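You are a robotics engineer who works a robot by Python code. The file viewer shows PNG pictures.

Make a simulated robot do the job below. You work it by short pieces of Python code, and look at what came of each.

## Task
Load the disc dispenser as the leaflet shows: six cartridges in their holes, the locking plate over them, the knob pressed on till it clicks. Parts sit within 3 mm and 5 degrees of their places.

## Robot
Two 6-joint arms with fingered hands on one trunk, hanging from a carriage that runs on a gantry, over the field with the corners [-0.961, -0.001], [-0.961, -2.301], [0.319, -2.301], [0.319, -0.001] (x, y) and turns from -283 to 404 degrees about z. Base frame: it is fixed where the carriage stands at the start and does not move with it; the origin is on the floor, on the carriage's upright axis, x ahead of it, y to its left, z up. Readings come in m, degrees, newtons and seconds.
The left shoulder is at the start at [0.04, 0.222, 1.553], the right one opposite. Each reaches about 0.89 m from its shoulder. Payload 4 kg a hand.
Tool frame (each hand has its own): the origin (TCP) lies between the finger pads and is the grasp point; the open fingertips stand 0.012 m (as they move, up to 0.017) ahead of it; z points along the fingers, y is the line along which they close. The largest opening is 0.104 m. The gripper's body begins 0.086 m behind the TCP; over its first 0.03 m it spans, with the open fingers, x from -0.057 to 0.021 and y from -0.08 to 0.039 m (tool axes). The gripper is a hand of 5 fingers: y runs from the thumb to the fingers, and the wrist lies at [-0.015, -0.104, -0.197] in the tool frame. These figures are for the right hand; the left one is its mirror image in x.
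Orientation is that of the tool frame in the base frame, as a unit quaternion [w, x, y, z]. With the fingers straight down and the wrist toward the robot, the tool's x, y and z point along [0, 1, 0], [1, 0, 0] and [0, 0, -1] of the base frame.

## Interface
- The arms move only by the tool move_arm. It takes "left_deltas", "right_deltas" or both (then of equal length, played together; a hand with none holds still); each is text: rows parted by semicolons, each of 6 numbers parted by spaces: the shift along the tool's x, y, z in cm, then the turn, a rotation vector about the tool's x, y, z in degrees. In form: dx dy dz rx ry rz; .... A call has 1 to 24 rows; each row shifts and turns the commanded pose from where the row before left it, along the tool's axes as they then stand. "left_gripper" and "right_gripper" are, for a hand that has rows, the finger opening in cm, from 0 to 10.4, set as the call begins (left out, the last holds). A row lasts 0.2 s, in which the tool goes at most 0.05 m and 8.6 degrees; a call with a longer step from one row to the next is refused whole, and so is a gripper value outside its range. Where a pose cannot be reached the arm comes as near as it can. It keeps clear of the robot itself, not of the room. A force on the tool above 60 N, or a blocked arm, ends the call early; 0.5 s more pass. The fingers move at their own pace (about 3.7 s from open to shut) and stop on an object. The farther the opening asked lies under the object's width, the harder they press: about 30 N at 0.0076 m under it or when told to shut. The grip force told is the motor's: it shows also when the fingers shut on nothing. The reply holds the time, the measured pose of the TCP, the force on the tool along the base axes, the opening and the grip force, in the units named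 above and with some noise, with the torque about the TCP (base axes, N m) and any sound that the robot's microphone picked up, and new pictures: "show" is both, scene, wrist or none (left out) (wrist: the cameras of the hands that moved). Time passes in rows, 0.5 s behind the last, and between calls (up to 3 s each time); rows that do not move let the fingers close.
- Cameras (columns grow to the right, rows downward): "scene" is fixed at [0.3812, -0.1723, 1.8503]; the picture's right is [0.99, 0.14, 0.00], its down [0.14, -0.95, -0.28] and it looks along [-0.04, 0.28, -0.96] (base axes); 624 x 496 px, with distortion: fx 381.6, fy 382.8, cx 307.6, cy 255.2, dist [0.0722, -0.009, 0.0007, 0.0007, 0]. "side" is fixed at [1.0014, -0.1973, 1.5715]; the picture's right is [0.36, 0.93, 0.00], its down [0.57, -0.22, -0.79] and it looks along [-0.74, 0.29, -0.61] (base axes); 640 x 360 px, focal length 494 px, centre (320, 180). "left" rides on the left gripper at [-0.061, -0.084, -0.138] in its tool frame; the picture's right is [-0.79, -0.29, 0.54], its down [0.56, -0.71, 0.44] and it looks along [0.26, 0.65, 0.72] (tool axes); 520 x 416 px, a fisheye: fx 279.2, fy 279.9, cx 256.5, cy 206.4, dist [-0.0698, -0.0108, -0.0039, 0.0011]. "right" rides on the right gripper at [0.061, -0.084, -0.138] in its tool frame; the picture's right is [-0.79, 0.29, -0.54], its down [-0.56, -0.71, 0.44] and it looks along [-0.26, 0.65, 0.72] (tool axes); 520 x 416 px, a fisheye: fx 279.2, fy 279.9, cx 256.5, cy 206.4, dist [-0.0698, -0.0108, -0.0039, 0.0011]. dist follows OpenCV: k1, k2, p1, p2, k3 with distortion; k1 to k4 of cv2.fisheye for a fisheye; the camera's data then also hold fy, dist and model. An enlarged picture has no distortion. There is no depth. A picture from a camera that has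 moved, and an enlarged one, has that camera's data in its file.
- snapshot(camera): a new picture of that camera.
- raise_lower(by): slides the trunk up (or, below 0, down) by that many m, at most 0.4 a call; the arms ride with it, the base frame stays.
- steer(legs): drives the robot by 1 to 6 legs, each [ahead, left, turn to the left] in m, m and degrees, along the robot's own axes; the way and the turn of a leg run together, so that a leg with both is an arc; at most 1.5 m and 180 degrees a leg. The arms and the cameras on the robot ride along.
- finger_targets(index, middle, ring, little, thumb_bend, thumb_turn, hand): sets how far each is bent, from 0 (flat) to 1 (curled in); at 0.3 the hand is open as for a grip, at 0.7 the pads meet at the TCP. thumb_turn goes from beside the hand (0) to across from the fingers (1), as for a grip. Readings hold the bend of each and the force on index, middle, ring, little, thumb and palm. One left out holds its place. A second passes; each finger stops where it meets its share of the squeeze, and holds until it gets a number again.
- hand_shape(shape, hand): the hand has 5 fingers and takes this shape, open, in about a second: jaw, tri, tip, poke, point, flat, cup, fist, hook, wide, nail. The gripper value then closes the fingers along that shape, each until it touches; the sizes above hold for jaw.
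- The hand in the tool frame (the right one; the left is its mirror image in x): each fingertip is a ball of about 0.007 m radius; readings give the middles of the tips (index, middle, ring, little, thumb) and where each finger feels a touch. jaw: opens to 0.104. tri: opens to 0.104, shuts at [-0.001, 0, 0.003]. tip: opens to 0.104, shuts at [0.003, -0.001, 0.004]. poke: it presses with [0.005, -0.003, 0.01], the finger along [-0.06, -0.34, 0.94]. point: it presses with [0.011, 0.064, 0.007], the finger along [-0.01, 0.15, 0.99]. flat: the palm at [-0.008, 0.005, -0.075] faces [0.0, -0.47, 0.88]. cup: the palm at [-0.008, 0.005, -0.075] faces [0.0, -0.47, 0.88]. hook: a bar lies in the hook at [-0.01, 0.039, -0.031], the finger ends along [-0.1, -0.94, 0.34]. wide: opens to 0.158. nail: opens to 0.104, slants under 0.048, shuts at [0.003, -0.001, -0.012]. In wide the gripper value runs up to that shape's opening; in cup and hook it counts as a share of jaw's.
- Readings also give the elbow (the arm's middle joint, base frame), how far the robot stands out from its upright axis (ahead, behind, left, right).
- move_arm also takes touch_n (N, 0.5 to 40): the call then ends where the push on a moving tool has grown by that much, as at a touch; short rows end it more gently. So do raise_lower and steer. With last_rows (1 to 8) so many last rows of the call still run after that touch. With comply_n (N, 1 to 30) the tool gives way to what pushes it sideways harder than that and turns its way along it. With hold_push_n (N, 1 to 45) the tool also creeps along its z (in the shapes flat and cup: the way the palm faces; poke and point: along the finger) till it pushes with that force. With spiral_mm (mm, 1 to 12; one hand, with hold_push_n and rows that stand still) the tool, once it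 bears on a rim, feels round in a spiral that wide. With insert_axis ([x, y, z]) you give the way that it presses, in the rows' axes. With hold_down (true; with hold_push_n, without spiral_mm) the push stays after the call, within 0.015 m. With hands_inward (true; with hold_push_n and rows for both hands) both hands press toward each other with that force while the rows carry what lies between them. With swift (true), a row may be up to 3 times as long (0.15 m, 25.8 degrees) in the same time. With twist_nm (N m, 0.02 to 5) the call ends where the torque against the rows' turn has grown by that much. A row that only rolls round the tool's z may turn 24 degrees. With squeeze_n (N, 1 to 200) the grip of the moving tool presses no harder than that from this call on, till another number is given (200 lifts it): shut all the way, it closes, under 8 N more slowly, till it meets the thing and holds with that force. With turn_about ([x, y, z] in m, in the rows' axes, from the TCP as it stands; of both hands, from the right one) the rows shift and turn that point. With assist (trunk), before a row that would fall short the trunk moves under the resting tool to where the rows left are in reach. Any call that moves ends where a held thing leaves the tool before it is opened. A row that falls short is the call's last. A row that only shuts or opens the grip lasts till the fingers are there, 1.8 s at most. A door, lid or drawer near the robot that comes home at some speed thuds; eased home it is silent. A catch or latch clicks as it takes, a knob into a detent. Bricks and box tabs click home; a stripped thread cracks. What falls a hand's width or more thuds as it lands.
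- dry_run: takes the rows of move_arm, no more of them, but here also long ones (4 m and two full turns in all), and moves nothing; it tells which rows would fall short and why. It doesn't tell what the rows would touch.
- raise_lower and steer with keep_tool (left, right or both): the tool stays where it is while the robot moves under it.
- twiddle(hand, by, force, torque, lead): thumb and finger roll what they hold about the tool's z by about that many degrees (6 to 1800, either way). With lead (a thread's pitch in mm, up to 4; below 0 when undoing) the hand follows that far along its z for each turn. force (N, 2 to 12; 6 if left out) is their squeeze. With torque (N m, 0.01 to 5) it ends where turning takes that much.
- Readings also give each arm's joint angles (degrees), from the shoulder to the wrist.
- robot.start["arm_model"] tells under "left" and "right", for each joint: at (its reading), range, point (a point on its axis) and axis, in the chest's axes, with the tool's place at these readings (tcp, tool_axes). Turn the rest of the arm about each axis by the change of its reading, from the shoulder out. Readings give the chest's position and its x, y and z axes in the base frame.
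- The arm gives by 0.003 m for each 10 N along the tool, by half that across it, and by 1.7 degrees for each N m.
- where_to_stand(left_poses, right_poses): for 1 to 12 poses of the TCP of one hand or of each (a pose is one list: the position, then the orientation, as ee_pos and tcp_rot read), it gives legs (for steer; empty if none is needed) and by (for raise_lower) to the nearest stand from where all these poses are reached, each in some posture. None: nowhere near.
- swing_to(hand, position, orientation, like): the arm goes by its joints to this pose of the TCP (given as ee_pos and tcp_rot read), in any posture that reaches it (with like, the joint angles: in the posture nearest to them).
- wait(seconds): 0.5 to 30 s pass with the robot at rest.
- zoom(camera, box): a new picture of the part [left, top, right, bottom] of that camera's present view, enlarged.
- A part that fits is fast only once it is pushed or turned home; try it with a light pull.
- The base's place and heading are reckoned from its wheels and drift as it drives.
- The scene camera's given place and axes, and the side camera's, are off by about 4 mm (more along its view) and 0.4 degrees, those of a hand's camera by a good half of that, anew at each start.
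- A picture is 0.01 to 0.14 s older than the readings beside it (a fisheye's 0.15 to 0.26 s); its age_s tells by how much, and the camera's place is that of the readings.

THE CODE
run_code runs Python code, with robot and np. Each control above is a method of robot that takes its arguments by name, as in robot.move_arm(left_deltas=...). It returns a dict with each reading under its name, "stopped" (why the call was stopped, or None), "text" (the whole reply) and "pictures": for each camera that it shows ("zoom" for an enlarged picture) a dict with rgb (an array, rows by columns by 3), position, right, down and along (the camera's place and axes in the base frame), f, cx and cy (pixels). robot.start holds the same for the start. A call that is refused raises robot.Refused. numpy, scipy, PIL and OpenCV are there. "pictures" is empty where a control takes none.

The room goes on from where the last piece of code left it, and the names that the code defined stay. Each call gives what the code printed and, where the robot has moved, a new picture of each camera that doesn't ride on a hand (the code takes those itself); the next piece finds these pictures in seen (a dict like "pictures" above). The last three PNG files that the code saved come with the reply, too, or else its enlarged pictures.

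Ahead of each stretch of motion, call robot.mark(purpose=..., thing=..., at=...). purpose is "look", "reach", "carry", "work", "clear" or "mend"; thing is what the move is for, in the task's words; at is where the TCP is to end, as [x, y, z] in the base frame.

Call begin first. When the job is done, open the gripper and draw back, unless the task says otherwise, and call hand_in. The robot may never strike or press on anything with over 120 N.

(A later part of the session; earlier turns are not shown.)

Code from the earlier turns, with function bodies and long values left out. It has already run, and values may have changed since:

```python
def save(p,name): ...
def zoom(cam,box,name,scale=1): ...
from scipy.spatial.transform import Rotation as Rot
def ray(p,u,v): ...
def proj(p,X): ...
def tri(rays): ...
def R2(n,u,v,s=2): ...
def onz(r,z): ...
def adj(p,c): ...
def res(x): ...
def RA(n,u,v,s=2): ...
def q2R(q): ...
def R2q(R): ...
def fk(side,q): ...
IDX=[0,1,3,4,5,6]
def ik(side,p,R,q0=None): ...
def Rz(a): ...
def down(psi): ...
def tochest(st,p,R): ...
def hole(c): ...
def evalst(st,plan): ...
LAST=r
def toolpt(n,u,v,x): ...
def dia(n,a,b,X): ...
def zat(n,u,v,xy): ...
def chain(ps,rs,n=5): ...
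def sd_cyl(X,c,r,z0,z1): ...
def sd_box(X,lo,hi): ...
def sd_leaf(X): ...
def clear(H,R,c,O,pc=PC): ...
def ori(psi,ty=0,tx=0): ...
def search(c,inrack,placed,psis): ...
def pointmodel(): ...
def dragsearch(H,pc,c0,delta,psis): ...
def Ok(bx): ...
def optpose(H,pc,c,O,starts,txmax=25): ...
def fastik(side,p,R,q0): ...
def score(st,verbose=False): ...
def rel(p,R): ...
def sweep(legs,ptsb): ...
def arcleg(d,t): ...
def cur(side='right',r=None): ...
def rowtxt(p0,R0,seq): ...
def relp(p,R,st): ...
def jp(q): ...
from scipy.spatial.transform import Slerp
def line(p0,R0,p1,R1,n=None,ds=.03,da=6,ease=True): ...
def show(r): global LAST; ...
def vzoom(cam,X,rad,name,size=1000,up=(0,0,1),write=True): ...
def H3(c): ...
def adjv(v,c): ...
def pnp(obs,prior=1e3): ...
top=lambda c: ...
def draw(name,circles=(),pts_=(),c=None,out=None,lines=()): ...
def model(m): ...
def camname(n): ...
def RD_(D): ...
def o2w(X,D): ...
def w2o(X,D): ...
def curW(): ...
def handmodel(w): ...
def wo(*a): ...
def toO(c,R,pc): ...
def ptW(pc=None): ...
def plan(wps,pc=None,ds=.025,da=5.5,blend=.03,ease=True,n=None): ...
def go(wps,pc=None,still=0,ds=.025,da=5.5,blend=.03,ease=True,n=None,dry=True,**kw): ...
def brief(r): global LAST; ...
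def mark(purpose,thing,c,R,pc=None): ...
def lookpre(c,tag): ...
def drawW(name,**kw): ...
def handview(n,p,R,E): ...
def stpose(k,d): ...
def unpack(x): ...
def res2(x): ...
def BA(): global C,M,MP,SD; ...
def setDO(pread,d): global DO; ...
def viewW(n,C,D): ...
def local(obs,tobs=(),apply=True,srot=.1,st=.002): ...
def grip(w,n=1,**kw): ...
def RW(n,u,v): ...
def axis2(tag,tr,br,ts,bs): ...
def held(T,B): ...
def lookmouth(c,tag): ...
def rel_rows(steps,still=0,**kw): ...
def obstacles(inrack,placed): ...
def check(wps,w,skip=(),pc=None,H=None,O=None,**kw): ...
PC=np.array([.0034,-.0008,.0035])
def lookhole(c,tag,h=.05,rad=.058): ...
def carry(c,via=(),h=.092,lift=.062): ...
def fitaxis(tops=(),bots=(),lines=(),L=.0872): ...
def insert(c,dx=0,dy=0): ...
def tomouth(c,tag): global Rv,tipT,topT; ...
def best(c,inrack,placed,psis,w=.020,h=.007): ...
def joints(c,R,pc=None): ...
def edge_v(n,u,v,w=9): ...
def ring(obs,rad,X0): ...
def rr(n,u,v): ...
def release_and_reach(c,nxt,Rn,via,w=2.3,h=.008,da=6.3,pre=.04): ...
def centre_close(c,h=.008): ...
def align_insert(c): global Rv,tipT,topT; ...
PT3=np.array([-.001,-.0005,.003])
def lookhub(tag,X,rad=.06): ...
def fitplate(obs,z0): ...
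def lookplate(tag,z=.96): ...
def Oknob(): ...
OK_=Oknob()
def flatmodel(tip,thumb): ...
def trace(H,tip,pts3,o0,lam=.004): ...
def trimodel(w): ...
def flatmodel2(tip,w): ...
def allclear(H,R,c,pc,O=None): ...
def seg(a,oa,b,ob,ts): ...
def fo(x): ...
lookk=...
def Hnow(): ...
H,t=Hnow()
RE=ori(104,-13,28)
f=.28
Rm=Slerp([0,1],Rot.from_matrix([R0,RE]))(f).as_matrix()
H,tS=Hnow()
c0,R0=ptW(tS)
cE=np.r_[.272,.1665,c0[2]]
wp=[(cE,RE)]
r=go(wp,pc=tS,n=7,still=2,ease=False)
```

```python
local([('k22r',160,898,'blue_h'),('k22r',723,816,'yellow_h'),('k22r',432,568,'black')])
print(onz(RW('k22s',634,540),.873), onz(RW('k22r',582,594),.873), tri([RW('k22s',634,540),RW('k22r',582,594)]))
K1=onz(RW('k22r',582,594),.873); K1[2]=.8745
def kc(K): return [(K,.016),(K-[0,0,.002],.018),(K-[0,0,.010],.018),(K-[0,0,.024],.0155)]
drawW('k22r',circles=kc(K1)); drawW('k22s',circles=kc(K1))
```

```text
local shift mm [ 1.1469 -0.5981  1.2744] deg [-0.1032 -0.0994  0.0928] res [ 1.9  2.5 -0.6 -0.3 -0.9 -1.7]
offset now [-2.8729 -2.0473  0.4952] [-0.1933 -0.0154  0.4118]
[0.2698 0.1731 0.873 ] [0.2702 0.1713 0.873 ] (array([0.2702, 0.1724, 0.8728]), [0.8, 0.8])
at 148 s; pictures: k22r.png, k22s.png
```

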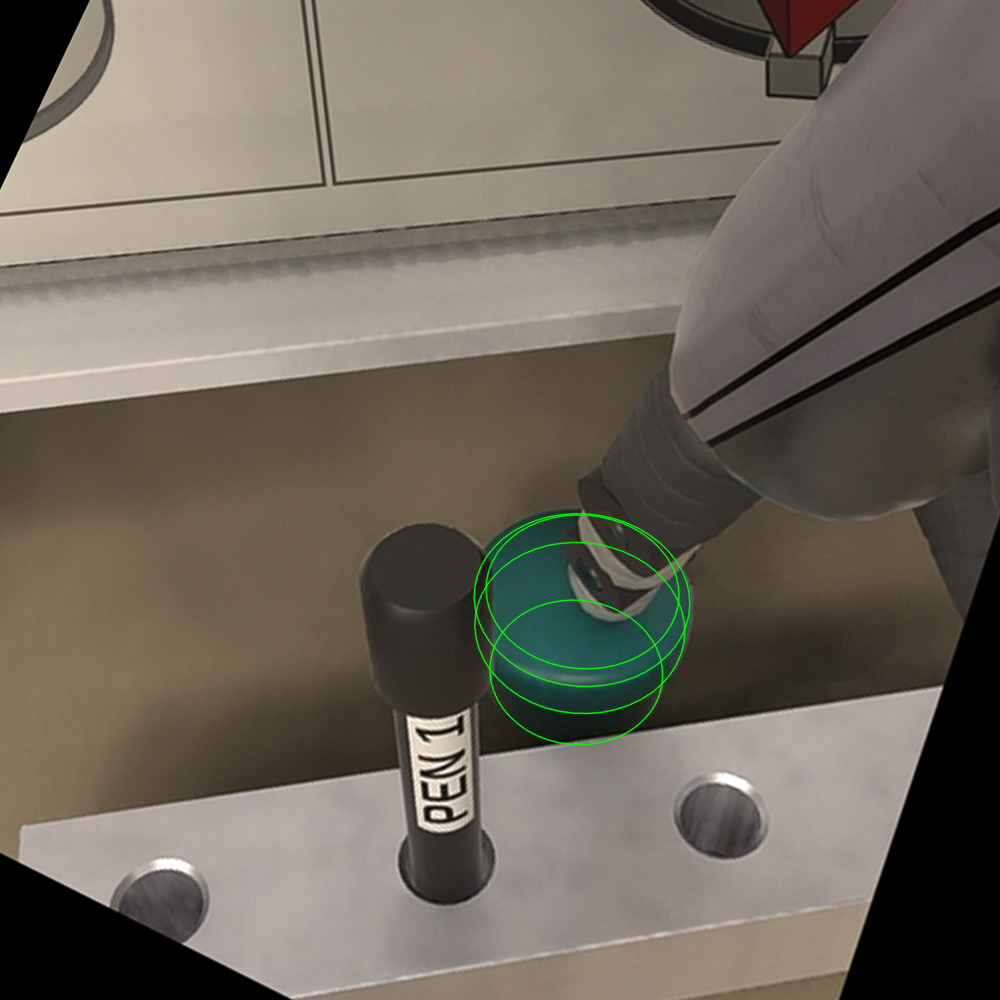

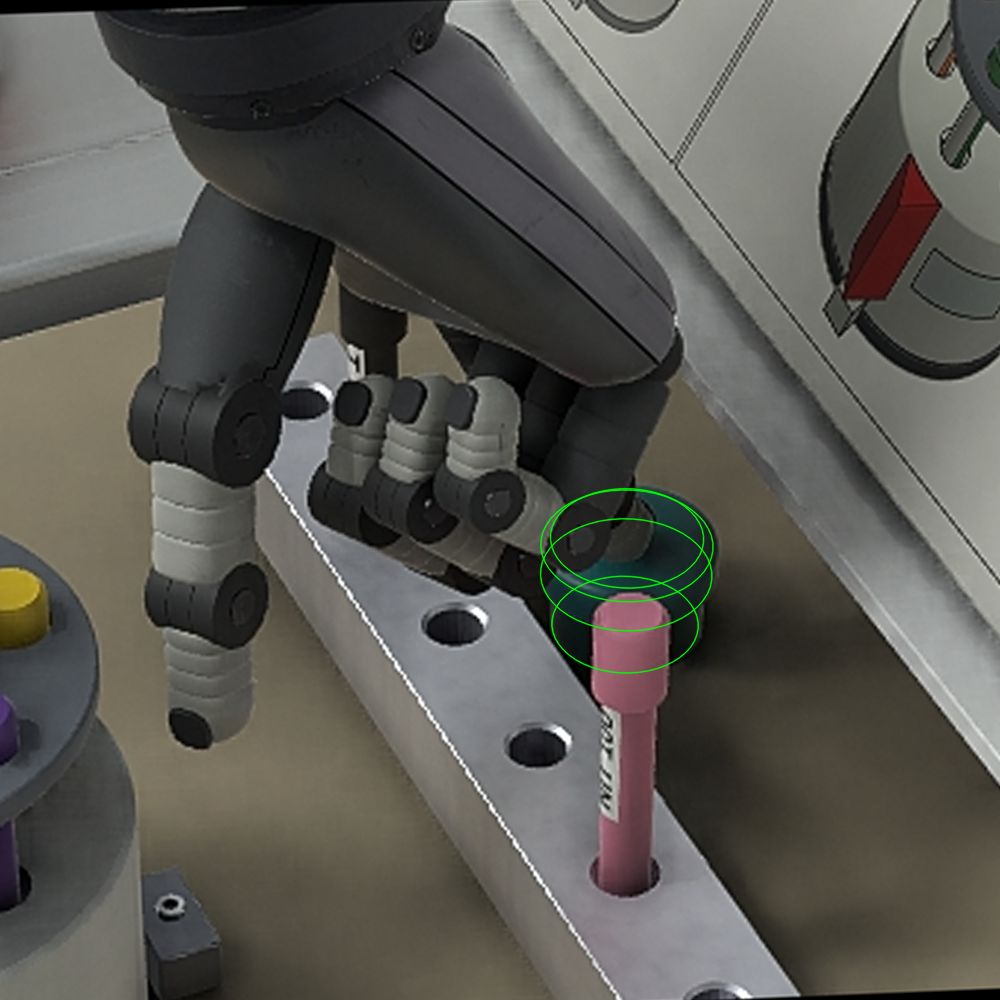

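```python
Hk=handmodel(.046)
for xy in [(.2702,.1722),(.2702,.167),(.2702,.163),(.274,.167),(.274,.163),(.278,.163)]:
    c=np.r_[xy,.869]
    print(xy,optpose(Hk,PC,c,OK_,[(0,12,6),(20,10,0),(40,5,0),(70,0,-10)],txmax=20))
    print('     ',allclear(Hk,ori(0,10,6),c,PC))
    print('     ',allclear(Hk,ori(0,0,0),c,PC))
```

```text
(0.2702, 0.1722) [(6.2, [-2, 16, 10], 'shelf', 'index'), (6.1, [-2, 16, 10], 'shelf', 'thumb'), (1.5, [9, 20, 20], 'table', 'index'), (-10.2, [64, 5, -8], 'rack', 'thumb')]
      [(-1.6, 'shelf', 'index'), (8.0, 'table', 'index'), (9.3, 'leaf', 'index'), (13.0, 'black', 'thumb'), (14.5, 'rack', 'middle')]
      [(-17.5, 'leaf', 'cam'), (-11.8, 'shelf', 'index'), (5.5, 'black', 'little'), (10.5, 'table', 'index'), (18.1, 'rack', 'thumb')]
(0.2702, 0.167) [(7.1, [-3, 12, 8], 'shelf', 'thumb'), (7.0, [-3, 12, 7], 'black', 'thumb'), (-8.3, [31, 8, 12], 'shelf', 'index'), (-11.4, [61, 4, -4], 'rack', 'thumb')]
      [(3.6, 'shelf', 'index'), (8.0, 'black', 'thumb'), (8.0, 'table', 'index'), (11.9, 'rack', 'thumb'), (14.5, 'leaf', 'index')]
      [(-12.9, 'leaf', 'cam'), (-6.8, 'shelf', 'index'), (6.1, 'black', 'little'), (10.5, 'table', 'index'), (12.9, 'rack', 'thumb')]
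(0.2702, 0.163) [(7.8, [-3, 8, 6], 'shelf', 'index'), (6.5, [-10, 12, 9], 'black', 'thumb'), (-2.2, [26, 21, 20], 'black', 'thumb'), (-10.2, [57, 11, 9], 'leaf', 'index')]
      [(4.2, 'black', 'thumb'), (7.6, 'shelf', 'index'), (8.0, 'rack', 'thumb'), (8.0, 'table', 'index'), (18.5, 'leaf', 'index')]
      [(-9.4, 'leaf', 'cam'), (-2.8, 'shelf', 'index'), (7.5, 'black', 'little'), (8.9, 'rack', 'thumb'), (10.5, 'table', 'index')]
(0.274, 0.167) [(7.2, [-3, 12, 8], 'table', 'index'), (7.1, [-3, 12, 7], 'black', 'thumb'), (-8.5, [30, 3, -6], 'shelf', 'index'), (-11.1, [59, 3, -3], 'rack', 'thumb')]
      [(3.6, 'shelf', 'index'), (8.0, 'table', 'index'), (8.1, 'black', 'thumb'), (11.9, 'rack', 'thumb'), (14.5, 'leaf', 'index')]
      [(-12.9, 'leaf', 'cam'), (-6.8, 'shelf', 'index'), (9.8, 'black', 'little'), (10.5, 'table', 'index'), (12.9, 'rack', 'thumb')]
(0.274, 0.163) [(7.8, [-3, 9, 6], 'black', 'thumb'), (7.7, [-3, 9, 6], 'table', 'index'), (1.3, [16, 16, 20], 'table', 'index'), (-10.2, [57, 11, 9], 'leaf', 'index')]
      [(4.4, 'black', 'thumb'), (7.6, 'shelf', 'index'), (8.0, 'rack', 'thumb'), (8.0, 'table', 'index'), (18.5, 'leaf', 'index')]
      [(-9.4, 'leaf', 'cam'), (-2.8, 'shelf', 'index'), (8.9, 'rack', 'thumb'), (10.5, 'table', 'index'), (11.0, 'black', 'little')]
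(0.278, 0.163) [(8.0, [-3, 9, 6], 'shelf', 'thumb'), (7.2, [-3, 8, 7], 'shelf', 'thumb'), (1.5, [15, 20, 20], 'table', 'index'), (-10.2, [57, 11, 9], 'leaf', 'index')]
      [(5.0, 'black', 'thumb'), (7.6, 'shelf', 'index'), (8.0, 'rack', 'thumb'), (8.0, 'table', 'index'), (18.5, 'leaf', 'index')]
      [(-9.4, 'leaf', 'cam'), (-2.8, 'shelf', 'index'), (8.9, 'rack', 'thumb'), (10.5, 'table', 'index'), (14.7, 'black', 'little')]
at 148 s; pictures: none, as the robot has not moved
```

```python
Hc=handmodel(.036)
def lev(R):
    a=np.array([.0062,.0236,.004]); b=np.array([.0003,-.0256,.0029]); return round(float((R@(a-b))[2])*1000,1)
for xy in [(.2702,.1722),(.274,.165),(.285,.165),(.295,.165),(.305,.165),(.315,.165),(.305,.163)]:
    c=np.r_[xy,.869]
    for tm in (1,4):
        o=optpose(Hk,PC,c,OK_,[(0,12,0),(-8,12,0),(8,12,0)],txmax=tm)[0]
        print(xy,tm,o,lev(ori(*o[1])))
H,tS=Hnow()
for xy in [(.285,.161),(.295,.161),(.305,.161),(.315,.161)]:
    print(xy,optpose(H,tS,np.r_[xy,.8815],OK_,[(104,-13,28),(90,-13,30),(75,-10,30)],txmax=36))
```

```text
(0.2702, 0.1722) 1 (6.2, [-3, 17, 0], 'black', 'thumb') 0.7
(0.2702, 0.1722) 4 (6.1, [-3, 17, 1], 'black', 'thumb') -0.2
(0.274, 0.165) 1 (7.3, [-3, 10, 1], 'shelf', 'thumb') -0.9
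(0.274, 0.165) 4 (7.3, [-3, 10, 4], 'black', 'thumb') -3.5
(0.285, 0.165) 1 (7.5, [-3, 10, 1], 'shelf', 'thumb') -0.9
(0.285, 0.165) 4 (8.1, [-3, 11, 4], 'shelf', 'thumb') -3.4
(0.295, 0.165) 1 (9.1, [-3, 12, 1], 'shelf', 'thumb') -0.7
(0.295, 0.165) 4 (9.3, [-6, 15, 4], 'table', 'index') -3.0
(0.305, 0.165) 1 (10.6, [-5, 15, 1], 'table', 'thumb') -0.4
(0.305, 0.165) 4 (10.7, [-6, 18, 2], 'table', 'thumb') -0.9
(0.315, 0.165) 1 (7.7, [-12, 19, -1], 'rack', 'index') 1.7
(0.315, 0.165) 4 (8.0, [-8, 15, -4], 'pink', 'middle') 3.9
(0.305, 0.163) 1 (10.0, [-6, 13, 1], 'shelf', 'thumb') -0.6
(0.305, 0.163) 4 (10.0, [-6, 13, 1], 'rack', 'thumb') -0.6
(0.285, 0.161) [(12.3, [75, -10, 36], 'rack', 'index'), (12.2, [99, -15, 36], 'rack', 'index'), (12.2, [98, -18, 36], 'rack', 'index')]
(0.295, 0.161) [(12.3, [75, -10, 36], 'rack', 'index'), (12.3, [71, -6, 36], 'rack', 'index'), (12.1, [96, -22, 36], 'rack', 'index')]
(0.305, 0.161) [(12.3, [67, -6, 36], 'rack', 'index'), (12.3, [65, -3, 36], 'rack', 'index'), (12.1, [93, -26, 36], 'rack', 'index')]
(0.315, 0.161) [(12.3, [70, -3, 36], 'rack', 'index'), (12.3, [65, -3, 36], 'rack', 'index'), (12.3, [65, -4, 36], 'rack', 'index')]
at 148 s; pictures: none, as the robot has not moved
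```

```python
H,tS=Hnow(); c0,R0=ptW(tS); print(c0)
K1=np.array([.2702,.1722,.8745]); K2=np.array([.294,.1655,.8745])
cE=c0+(K2-K1)+[.001,-.0003,.0003]; RE=ori(86,-10,31)
wp=[(cE,RE)]
d=check(wp,0,pc=tS,H=H,O=OK_); print(allclear(H,RE,cE,tS),joints(cE,RE,tS))
if d>.0055:
    mark('work','knob',cE,RE,tS)
    r=go(wp,pc=tS,n=7,still=2,ease=False)
    print(r['right_fingertips'][0],r['right_touch'],r['right_mean force'])
    vzoom('right',w2o([.285,.16,.89],DO),.075,'k23r'); vzoom('side',np.array([.28,.13,.91]),.10,'k23s')
    drawW('k23r',circles=kc(K2)+[(M['black'],.006),(M['red_h'],.0067),(M['yellow_h'],.0067)]); drawW('k23s',circles=kc(K2))
```

```text
[0.2738 0.1673 0.8807]
min clearance 2.3 mm at 59/60 ('plate', np.str_('thumb')) end 2.3
[(2.3, 'plate', 'thumb'), (3.1, 'body', 'thumb'), (9.1, 'caps', 'thumb'), (11.1, 'rack', 'index'), (14.5, 'pink', 'little'), (21.2, 'shelf', 'index'), (23.0, 'table', 'index')] (array([ 18.,   8.,  55.,  -0., -67.,  -5.]), np.float64(0.0))
at 148 s; pictures: none, as the robot has not moved
```

```python
for o in [(86,-10,36),(86,-10,38),(90,-14,36),(80,-8,38),(75,-8,36),(96,-20,35)]:
    RE=ori(*o); print(o,end=' '); d=check([(cE,RE)],0,pc=tS,H=H,O=OK_); print('    ',allclear(H,RE,cE,tS),joints(cE,RE,tS))
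# direction of the finger in the tool frame
m=np.array([.013,.0285,-.080]); dd=(tS-m)/np.linalg.norm(tS-m); print(np.degrees(np.arccos(-(R0@dd)[2])),R0@dd, ori(90,-14,36)@dd)
```

```text
(86, -10, 36) min clearance 6.5 mm at 59/60 ('plate', np.str_('thumb')) end 6.5
     [(6.5, 'plate', 'thumb'), (11.5, 'rack', 'index'), (12.7, 'pink', 'little'), (13.5, 'caps', 'thumb'), (13.6, 'body', 'thumb'), (18.0, 'shelf', 'index'), (23.0, 'table', 'index')] (array([ 23.,   8.,  49.,  -1., -71.,  -6.]), np.float64(0.0))
(86, -10, 38) min clearance 7.7 mm at 12/60 ('pink', np.str_('little')) end 8.3
     [(8.3, 'plate', 'thumb'), (11.5, 'rack', 'index'), (12.2, 'pink', 'little'), (15.3, 'caps', 'thumb'), (16.7, 'shelf', 'index'), (17.9, 'body', 'thumb'), (23.0, 'table', 'index')] (array([ 25.,   8.,  46.,  -1., -72.,  -6.]), np.float64(0.0))
(90, -14, 36) min clearance 7.2 mm at 59/60 ('plate', np.str_('thumb')) end 7.2
     [(7.2, 'plate', 'thumb'), (11.3, 'pink', 'little'), (11.4, 'rack', 'index'), (14.2, 'caps', 'thumb'), (14.9, 'body', 'thumb'), (18.5, 'shelf', 'index'), (23.0, 'table', 'index')] (array([ 23.,   7.,  49.,  -5., -70., -11.]), np.float64(0.0))
(80, -8, 38) min clearance 7.9 mm at 2/60 ('pink', np.str_('little')) end 11.2
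     [(11.2, 'plate', 'thumb'), (11.5, 'rack', 'index'), (16.3, 'shelf', 'index'), (16.9, 'pink', 'little'), (18.2, 'caps', 'thumb'), (18.9, 'body', 'thumb'), (23.0, 'table', 'index')] (array([ 25.,   8.,  47.,   1., -73.,   0.]), np.float64(0.0))
(75, -8, 36) min clearance 6.7 mm at 22/60 ('body', np.str_('thumb')) end 11.5
     [(11.5, 'rack', 'index'), (14.6, 'plate', 'thumb'), (17.2, 'shelf', 'index'), (17.8, 'body', 'thumb'), (21.6, 'caps', 'thumb'), (21.8, 'pink', 'little'), (23.0, 'table', 'index')] (array([ 23.,   7.,  50.,   0., -73.,   6.]), np.float64(0.0))
(96, -20, 35) min clearance 7.7 mm at 13/60 ('pink', np.str_('little')) end 10.0
     [(10.0, 'plate', 'thumb'), (11.2, 'rack', 'index'), (11.7, 'pink', 'ring'), (15.8, 'caps', 'thumb'), (17.0, 'body', 'thumb'), (20.3, 'shelf', 'index'), (23.0, 'table', 'index')] (array([ 21.,   6.,  51., -10., -66., -17.]), np.float64(0.0))
25.270561153108286 [ 0.0198  0.4264 -0.9043] [ 0.1366  0.2743 -0.9519]
at 148 s; pictures: none, as the robot has not moved
```

```python
RE=ori(78,-8,37.5); cE[2]+=.0002; wp=[(cE,RE)]
d=check(wp,0,pc=tS,H=H,O=OK_); print(allclear(H,RE,cE,tS),joints(cE,RE,tS))
if d>.0055:
    mark('work','knob',cE,RE,tS)
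    r=go(wp,pc=tS,n=7,still=2,ease=False)
    print(r['right_fingertips'][0],r['right_touch'],r['right_mean force'])
    vzoom('right',w2o([.285,.16,.89],DO),.075,'k23r'); vzoom('side',np.array([.28,.13,.91]),.10,'k23s')
    drawW('k23r',circles=kc(K2)+[(M['black'],.006),(M['red_h'],.0067),(M['yellow_h'],.0067)]); drawW('k23s',circles=kc(K2))
```

```text
min clearance 7.8 mm at 20/60 ('body', np.str_('thumb')) end 11.5
[(11.5, 'rack', 'index'), (12.5, 'plate', 'thumb'), (16.4, 'shelf', 'index'), (18.7, 'pink', 'little'), (18.9, 'body', 'thumb'), (19.5, 'caps', 'thumb'), (23.2, 'table', 'index')] (array([ 25.,   8.,  48.,   1., -73.,   3.]), np.float64(0.0))
t 150.2 stop None F [-1.1, 0.2, 5.0] w 0.1108 grip 2.8 ff [5.6, 0.0, 0.0, 0.1, 0.0, 0.0] z 1.5533 {'left_mean force': [-0.15, 0.53, 0.02], 'right_mean force': [-0.68, 0.9, 5.15], 'right_touch': [[0.0187, 0.1036, -0.0258], None, None, None, None]}
   at [0.3014 0.1605 0.8815] err mm [2.9 0.2 0.3] deg [-0.02 -0.68  0.22]
[0.0158, 0.0983, -0.0279] [[0.0187, 0.1036, -0.0258], None, None, None, None] [-0.68, 0.9, 5.15]
at 150 s; pictures: scene, side, k23r.png, k23s.png
```

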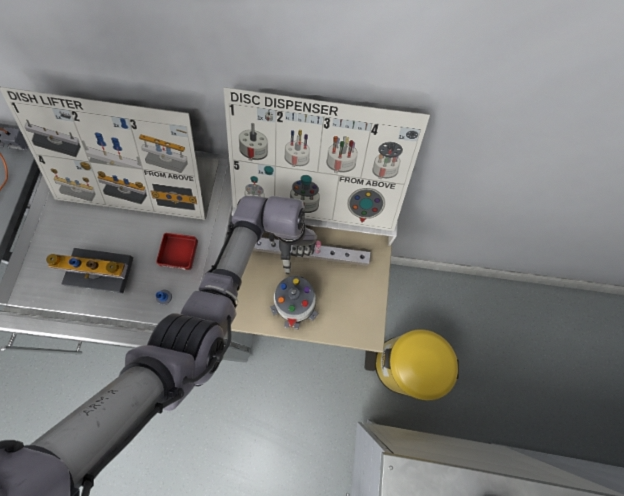

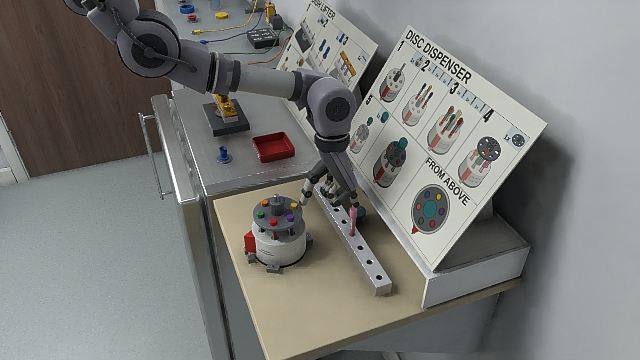

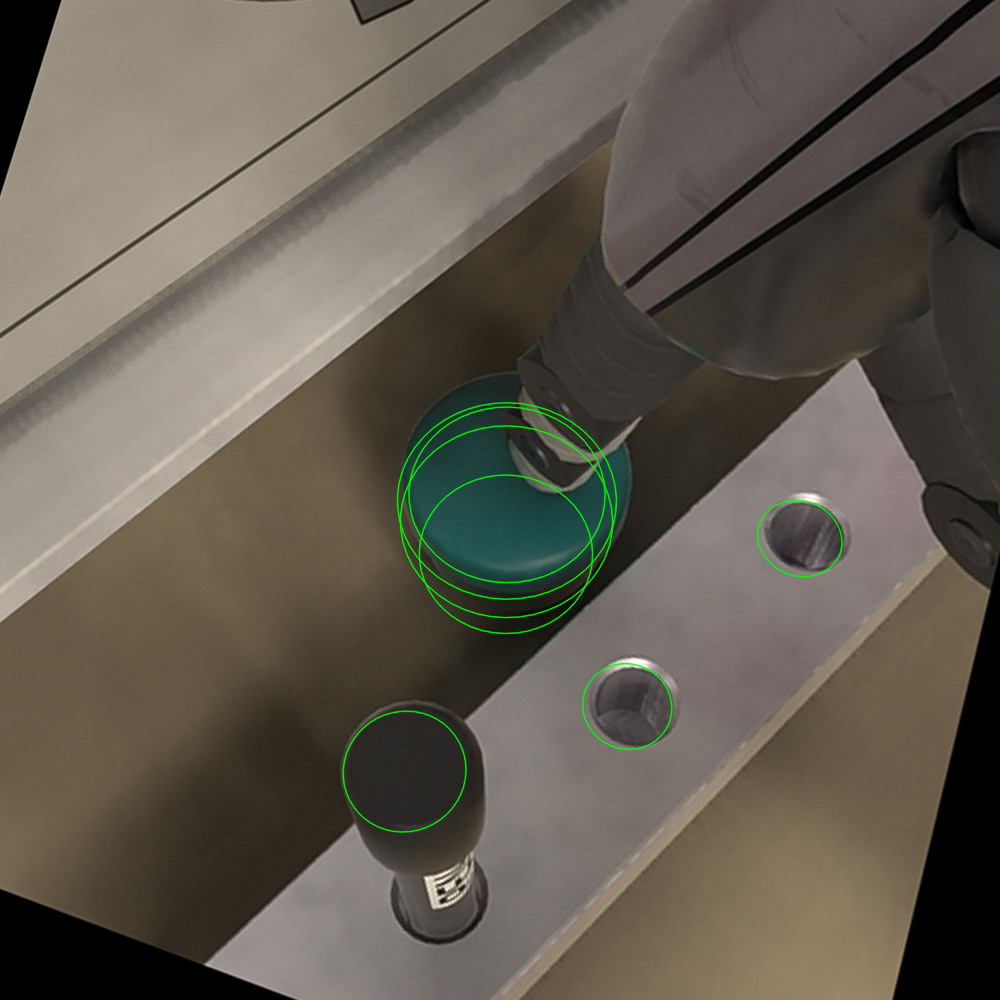

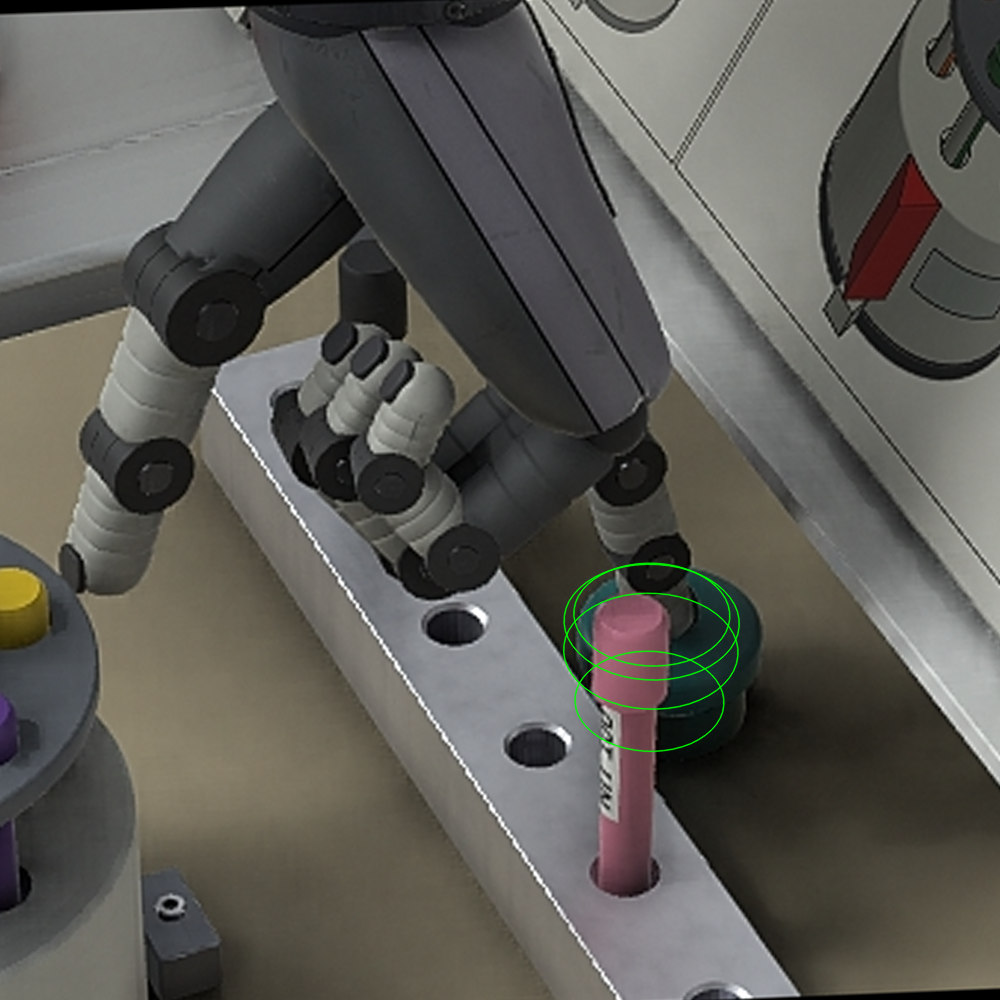

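```python
local([('k23r',807,533,'red_h'),('k23r',634,702,'yellow_h'),('k23r',408,766,'black')])
X,e=tri([RW('k23s',670,629),RW('k23r',518,474)]); print(X,e,onz(RW('k23s',670,629),.873), onz(RW('k23r',518,474),.873))
K3=np.r_[X[:2],.8745]
def kc(K): return [(K,.0165),(K-[0,0,.002],.0187),(K-[0,0,.010],.0187),(K-[0,0,.024],.016)]
drawW('k23r',circles=kc(K3)); drawW('k23s',circles=kc(K3))
c=np.r_[K3[:2],.869]
Hk=handmodel(.048); Ht=trimodel(.048)
print(PT3)
print(optpose(Hk,PC,c,OK_,[(0,12,0),(-8,12,0),(8,12,0)],txmax=1.5))
print(optpose(Ht,PT3,c,OK_,[(0,12,0),(-8,12,0),(8,12,0)],txmax=1.5))
for o in [(-3,14,.5),(-4,16,.5),(0,15,.5),(-5,18,.5)]:
    print(o,lev(ori(*o)),allclear(Hk,ori(*o),c,PC),joints(c,ori(*o)))
```

```text
local shift mm [-0.2372  0.5557 -2.4722] deg [0.0209 0.032  0.0184] res [-0.  -0.1 -0.8  0.2  0.5 -0.1]
offset now [-3.0342 -1.5587 -1.9439] [-0.1723  0.0166  0.4303]
[0.2974 0.1676 0.8721] [0.4, 0.4] [0.2982 0.1676 0.873 ] [0.297  0.1669 0.873 ]
[-0.001  -0.0005  0.003 ]
[(9.3, [-3, 15, 2], 'shelf', 'thumb'), (9.3, [-3, 15, 2], 'shelf', 'thumb'), (9.3, [-3, 15, 2], 'shelf', 'thumb')]
[(4.6, [4, 22, 2], 'rack', 'middle'), (4.6, [4, 22, 2], 'black', 'thumb'), (4.5, [4, 22, 2], 'shelf', 'index')]
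(-3, 14, 0.5) -0.1 [(8.1, 'shelf', 'index'), (9.9, 'black', 'thumb'), (10.5, 'table', 'thumb'), (12.6, 'rack', 'thumb'), (18.3, 'pink', 'middle'), (18.8, 'leaf', 'thumb')] (array([ 34.,  -0.,  27., -51., -43., 134.]), np.float64(0.2466))
(-4, 16, 0.5) 0.1 [(7.9, 'black', 'thumb'), (9.5, 'shelf', 'thumb'), (10.4, 'table', 'thumb'), (12.7, 'rack', 'thumb'), (18.4, 'pink', 'middle'), (20.3, 'leaf', 'thumb')] (array([ 30.,   0.,  16., -55., -47., 138.]), np.float64(0.1401))
(0, 15, 0.5) 0.0 [(7.3, 'shelf', 'index'), (7.7, 'black', 'thumb'), (10.4, 'table', 'thumb'), (10.5, 'rack', 'thumb'), (16.6, 'pink', 'middle'), (19.0, 'leaf', 'index')] (array([ 34.,   1.,   7., -59., -42., 139.]), np.float64(0.1052))
(-5, 18, 0.5) 0.3 [(6.0, 'black', 'thumb'), (10.2, 'table', 'thumb'), (10.5, 'shelf', 'thumb'), (12.1, 'rack', 'ring'), (19.1, 'pink', 'middle'), (21.9, 'leaf', 'thumb')] (array([ 46.,   2.,   5., -75., -35., 166.]), np.float64(0.0235))
at 150 s; pictures: k23r.png, k23s.png
```

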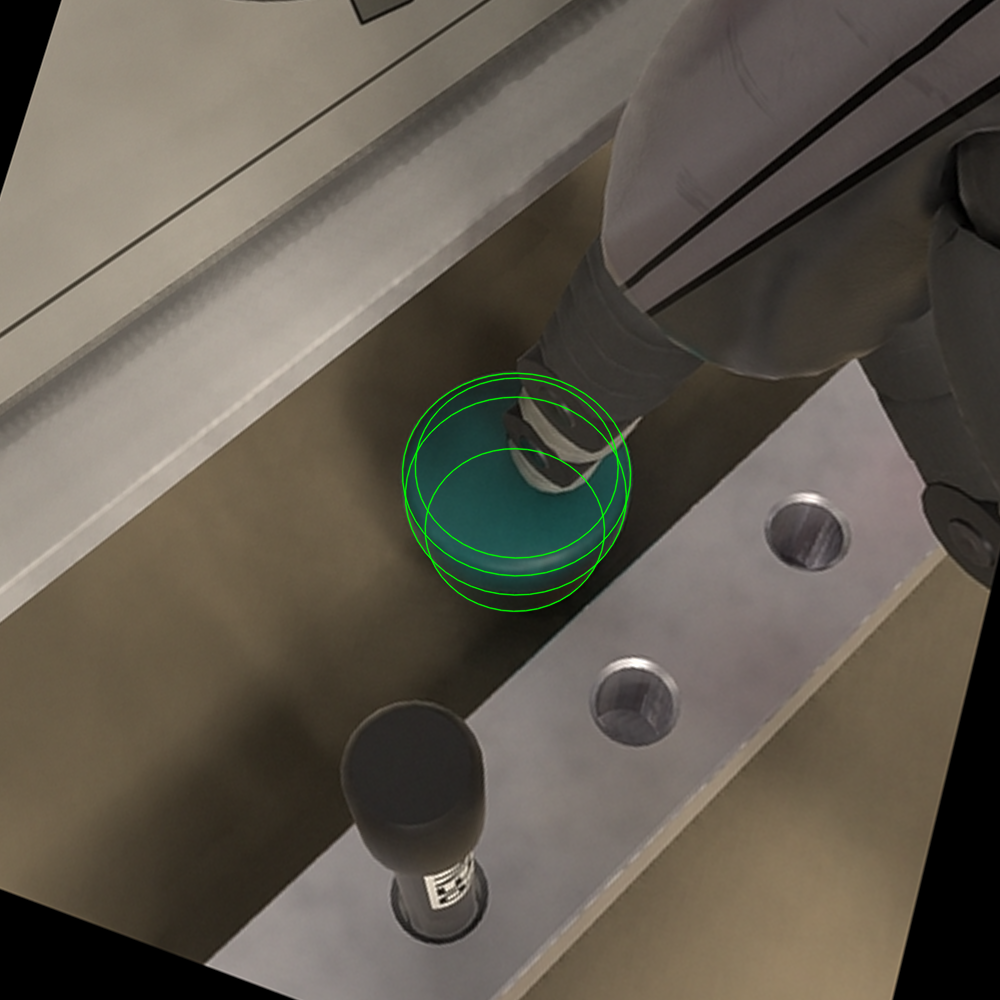

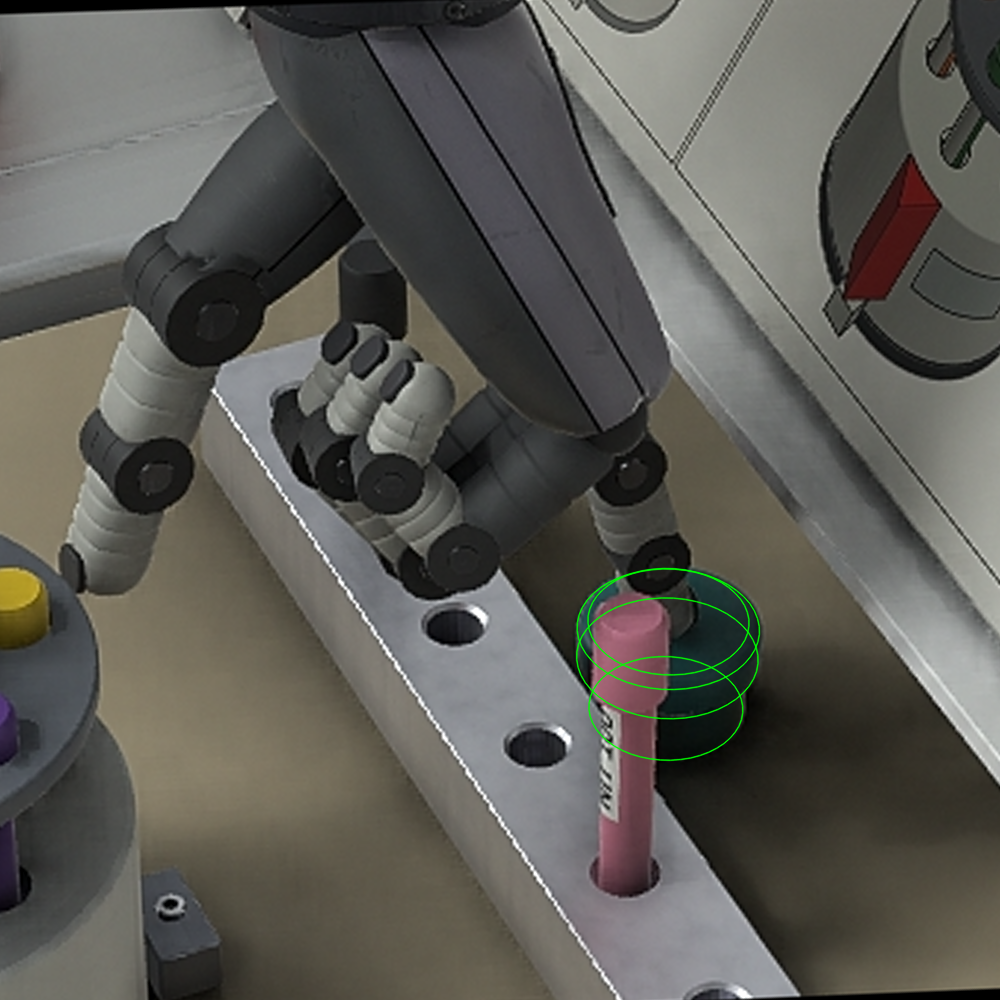

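```python
def joints2(c,R,dz,pc=None):
    p,Ro=toO(c,R,PC if pc is None else pc); ch=np.array(LAST['chest position'])+[0,0,dz]; A=np.array(LAST['chest axes']).T
    q,e=fastik('right',A.T@(p-ch),Rot.from_matrix(A.T@Ro).as_matrix(),[5,15,0,80,0,-45,0]); return np.round(q[IDX]),round(float(e),4)
RK=ori(-3,15,.7); cK=np.r_[K3[:2],.869]
for dz in (0,-.02,-.04,-.06,-.08,-.1): print(dz,joints2(cK,RK,dz))
print(robot.start['arm_model']['right'])
for z,y in [(.869,.1676),(.885,.1676),(.885,.163),(.90,.160),(.92,.155),(.94,.15),(.96,.15),(.98,.15),(1.0,.15),(1.02,.15)]:
    print(z,y,allclear(Hk,RK,np.r_[cK[0],y,z],PC))
```

```text
0 (array([ 28.,   0.,  20., -53., -49., 133.]), 0.1638)
-0.02 (array([ 31.,   0.,  18., -53., -49., 133.]), 0.0)
-0.04 (array([ 26.,  -0.,  31., -48., -54., 125.]), 0.0)
-0.06 (array([ 23.,  -0.,  40., -45., -59., 120.]), 0.0)
-0.08 (array([ 21.,  -1.,  47., -43., -63., 116.]), 0.0002)
-0.1 (array([ 20.,  -1.,  53., -42., -66., 112.]), 0.0001)
{'at': [23.64, -14.75, 0.0, 53.86, -21.67, -42.14, 12.93], 'range': [[-66.0, 170.0], [-23.0, 147.0], [0.0, 0.0], [2.0, 144.0], [-164.0, 164.0], [-115.0, 115.0], [-172.0, 172.0]], 'point': [[0.04, -0.1523, 0.0], [0.04, -0.223, 0.0], [0.08, -0.1967, -0.0914], [0.2012, -0.1354, -0.2927], [0.29, -0.1143, -0.3411], [0.5046, -0.1438, -0.3744], [0.5377, -0.1438, -0.4184]], 'axis': [[0.0, -1.0, 0.0], [-0.9161, 0.0, -0.401], [0.0, 0.0, 0.0], [0.1021, -0.9671, -0.2332], [0.9685, 0.1501, -0.1986], [0.1787, -0.9746, 0.1347], [0.6019, 0.0, -0.7986]], 'slides': [False, False, False, False, False, False, False], 'tcp': [0.6091, -0.1288, -0.5717], 'tool_axes': [[0.0, 1.0, 0.0], [1.0, 0.0, 0.0001], [0.0001, 0.0, -1.0]]}
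0.869 0.1676 [(8.8, 'black', 'thumb'), (9.1, 'shelf', 'index'), (10.5, 'table', 'thumb'), (12.3, 'rack', 'thumb'), (17.8, 'pink', 'middle'), (20.0, 'leaf', 'thumb')]
0.885 0.1676 [(6.3, 'shelf', 'index'), (11.1, 'black', 'thumb'), (17.3, 'rack', 'thumb'), (18.1, 'leaf', 'index'), (19.3, 'pink', 'middle')]
0.885 0.163 [(6.9, 'black', 'thumb'), (10.9, 'shelf', 'index'), (13.1, 'rack', 'thumb'), (18.3, 'pink', 'middle'), (22.7, 'leaf', 'index')]
0.9 0.16 [(7.4, 'black', 'thumb'), (11.4, 'shelf', 'index'), (18.5, 'pink', 'middle'), (21.2, 'rack', 'thumb'), (23.2, 'leaf', 'index')]
0.92 0.155 [(9.1, 'black', 'thumb'), (14.1, 'shelf', 'index'), (19.7, 'pink', 'middle')]
0.94 0.15 [(13.5, 'black', 'thumb'), (21.2, 'shelf', 'index'), (23.0, 'pink', 'index')]
0.96 0.15 [(23.5, 'black', 'thumb')]
0.98 0.15 []
1.0 0.15 []
1.02 0.15 []
at 150 s; pictures: none, as the robot has not moved
```

```python
H,tS=Hnow(); p0,R0=ptW(PC); print(p0)
A=[(p0+[0,0,.05],R0),(np.array([.290,.112,1.015]),ori(55,0,22))]
d=check(A,0,pc=PC,H=H,O=OK_)
print(allclear(handmodel(.1),A[-1][1],A[-1][0],PC),allclear(H,A[-1][1],A[-1][0],PC))
print([np.round(c+R@(tS-PC),3) for c,R in plan(A)])
B=[(np.array([cK[0],.152,1.012]),RK)]
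print(joints2(*B[0],0))
if d>.006:
    mark('reach','knob',cK,RK)
    go(A)
    r=robot.hand_shape(shape='tip',hand='right'); brief(r); print(r['right_fingertips'],r['right_bend'])
    d=check(B,.1,H=handmodel(.1),O=OK_)
    if d>.01:
        r=go(B,right_gripper=4.9,n=11); print(r['right_fingertips'],r['right_bend'],r['right_joint angles'])
```

```text
[0.296  0.0659 0.9176]
min clearance 4.0 mm at 19/60 ('shelf', np.str_('index')) end 13.4
[] [(13.4, 'leaf', 'index')]
[array([0.3  , 0.164, 0.895]), array([0.3  , 0.164, 0.917]), array([0.304, 0.17 , 0.939]), array([0.313, 0.18 , 0.956]), array([0.322, 0.189, 0.972]), array([0.329, 0.196, 0.987]), array([0.335, 0.201, 0.999]), array([0.339, 0.204, 1.007])]
(array([ 15.,  -1.,  68., -40., -74., 105.]), 0.0)
at 150 s; pictures: none, as the robot has not moved
```

```python
A=[(p0+[-.002,-.001,.065],R0),(np.array([.290,.103,1.018]),ori(46,3,19))]
d=check(A,0,pc=PC,H=H,O=OK_)
print(allclear(handmodel(.1),A[-1][1],A[-1][0],PC),allclear(H,A[-1][1],A[-1][0],PC))
if d>.008:
    mark('reach','knob',cK,RK)
    go(A)
    r=robot.hand_shape(shape='tip',hand='right'); brief(r); print(r['right_fingertips'],r['right_bend'])
    d=check(B,.1,H=handmodel(.1),O=OK_)
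    if d>.01:
        r=go(B,right_gripper=4.9,n=10); print(r['right_fingertips'],r['right_bend'],r['right_joint angles'])
```

```text
min clearance 7.5 mm at 14/60 ('shelf', np.str_('index')) end 34.1
[] []
at 150 s; pictures: none, as the robot has not moved
```

```python
A=[(p0+[-.006,-.004,.065],R0),(np.array([.290,.103,1.018]),ori(46,3,19))]
d=check(A,0,pc=PC,H=H,O=OK_)
if d>.007:
    mark('reach','knob',cK,RK)
    go(A)
    r=robot.hand_shape(shape='tip',hand='right'); brief(r); print(r['right_fingertips'],r['right_bend'])
    d=check(B,.1,H=handmodel(.1),O=OK_)
    if d>.01:
        r=go(B,right_gripper=4.9,n=10); print(r['right_fingertips'],r['right_bend'],r['right_joint angles'])
```

```text
min clearance 9.7 mm at 12/60 ('shelf', np.str_('index')) end 34.1
t 152.9 stop None F [-0.5, -0.1, -0.4] w 0.1075 grip 0.0 ff [0.1, 0.0, 0.0, 0.0, 0.0, 0.0] z 1.5533 {}
   at [0.2897 0.1022 1.0147] err mm [-0.3 -0.8 -3.3] deg [-1.25 -0.11 -0.17]
t 153.8 stop None F [-0.2, 1.0, -0.7] w 0.096 grip 0.1 ff [0.0, 0.1, 0.0, 0.1, 0.1, 0.0] z 1.5533 {}
[[0.0106, 0.0585, 0.0028], [-0.0101, -0.0036, -0.0463], [-0.0259, -0.0077, -0.0563], [-0.0423, -0.0096, -0.063], [-0.0001, -0.0591, 0.002]] [0.31, 0.93, 0.95, 0.97, 0.18, 0.98]
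min clearance 55.5 mm at 26/60 ('leaf', 'index') end 58.4
t 156.2 stop None F [-0.1, -0.8, 0.1] w 0.0482 grip 0.0 ff [0.1, 0.0, 0.0, 0.0, 0.0, 0.0] z 1.5533 {}
   at [0.2959 0.1512 1.0134] err mm [-1.5 -0.8  1.4] deg [0.26 0.06 0.18]
[[0.0082, 0.0305, 0.0048], [-0.0101, -0.0036, -0.0463], [-0.0265, -0.0066, -0.0551], [-0.0416, -0.0103, -0.0619], [-0.0002, -0.0333, 0.0035]] [0.52, 0.93, 0.95, 0.96, 0.52, 1.0] [15.0, -1.1, 0.0, 69.2, -39.5, -74.6, 104.8]
at 156 s; pictures: scene, side
```

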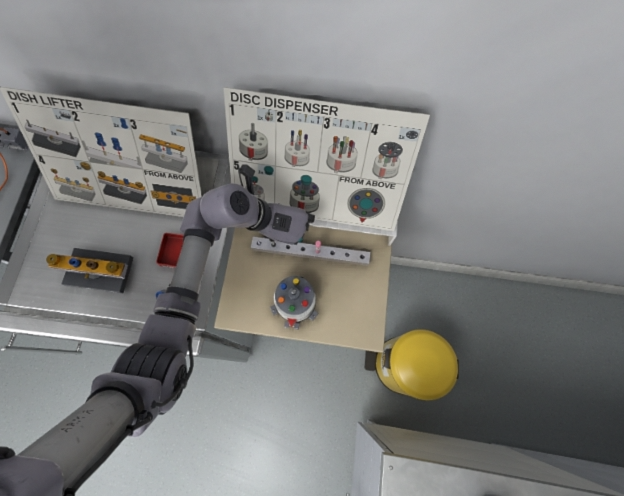

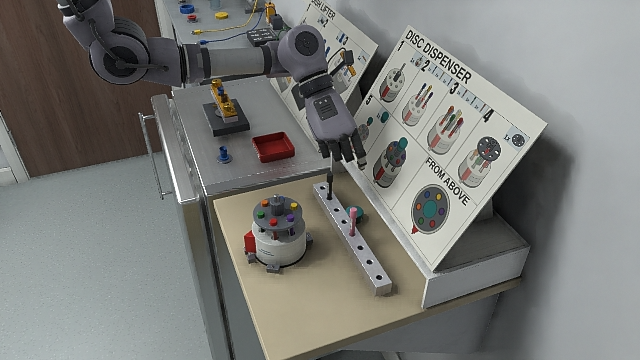

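```python
r=robot.raise_lower(by=-.055); brief(r); print(ptW()[0])
def lookg(tag):
    p,R=curW(); ft=np.array(LAST['right_fingertips'])
    vzoom('right',w2o([.30,.15,.895],DO),.075,tag+'r'); vzoom('side',np.array([.29,.14,.92]),.10,tag+'s')
    pts=[(p+R@ft[0],.007),(p+R@ft[4],.0078)]
    drawW(tag+'r',pts_=pts,circles=kc(K3)[1:3]+[(M['black'],.006),(M['pink'],.006),(M['red_h'],.0067),(M['yellow_h'],.0067)]); drawW(tag+'s',pts_=pts,circles=kc(K3)[1:3])
lookg('k24'); print(list(M.keys()))
```

```text
t 157.5 stop None F [0.1, -0.6, -0.2] w 0.0482 grip 0.1 ff [0.0, 0.0, 0.0, 0.0, 0.1, 0.0] z 1.4985 {}
[0.2963 0.1514 0.9582]
['blue', 'blue_h', 'black', 'black_h', 'yellow', 'yellow_h', 'red', 'red_h', 'pink', 'pink_h', 'green', 'green_h', 'orange', 'orange_h', 'purple', 'purple_h', 'h_purple', 'h_yellow', 'h_blue', 'h_orange', 'h_green', 'h_red', 'spindle', 'hub', 'p0', 'p1', 'p2', 'p3', 'p4', 'p5', 'rack_fl', 'rack_fr', 'rack_br', 'rack_fr_bot', 'shelf_fr', 'knob', 'shelf_fl']
at 157 s; pictures: scene, side, k24r.png, k24s.png
```

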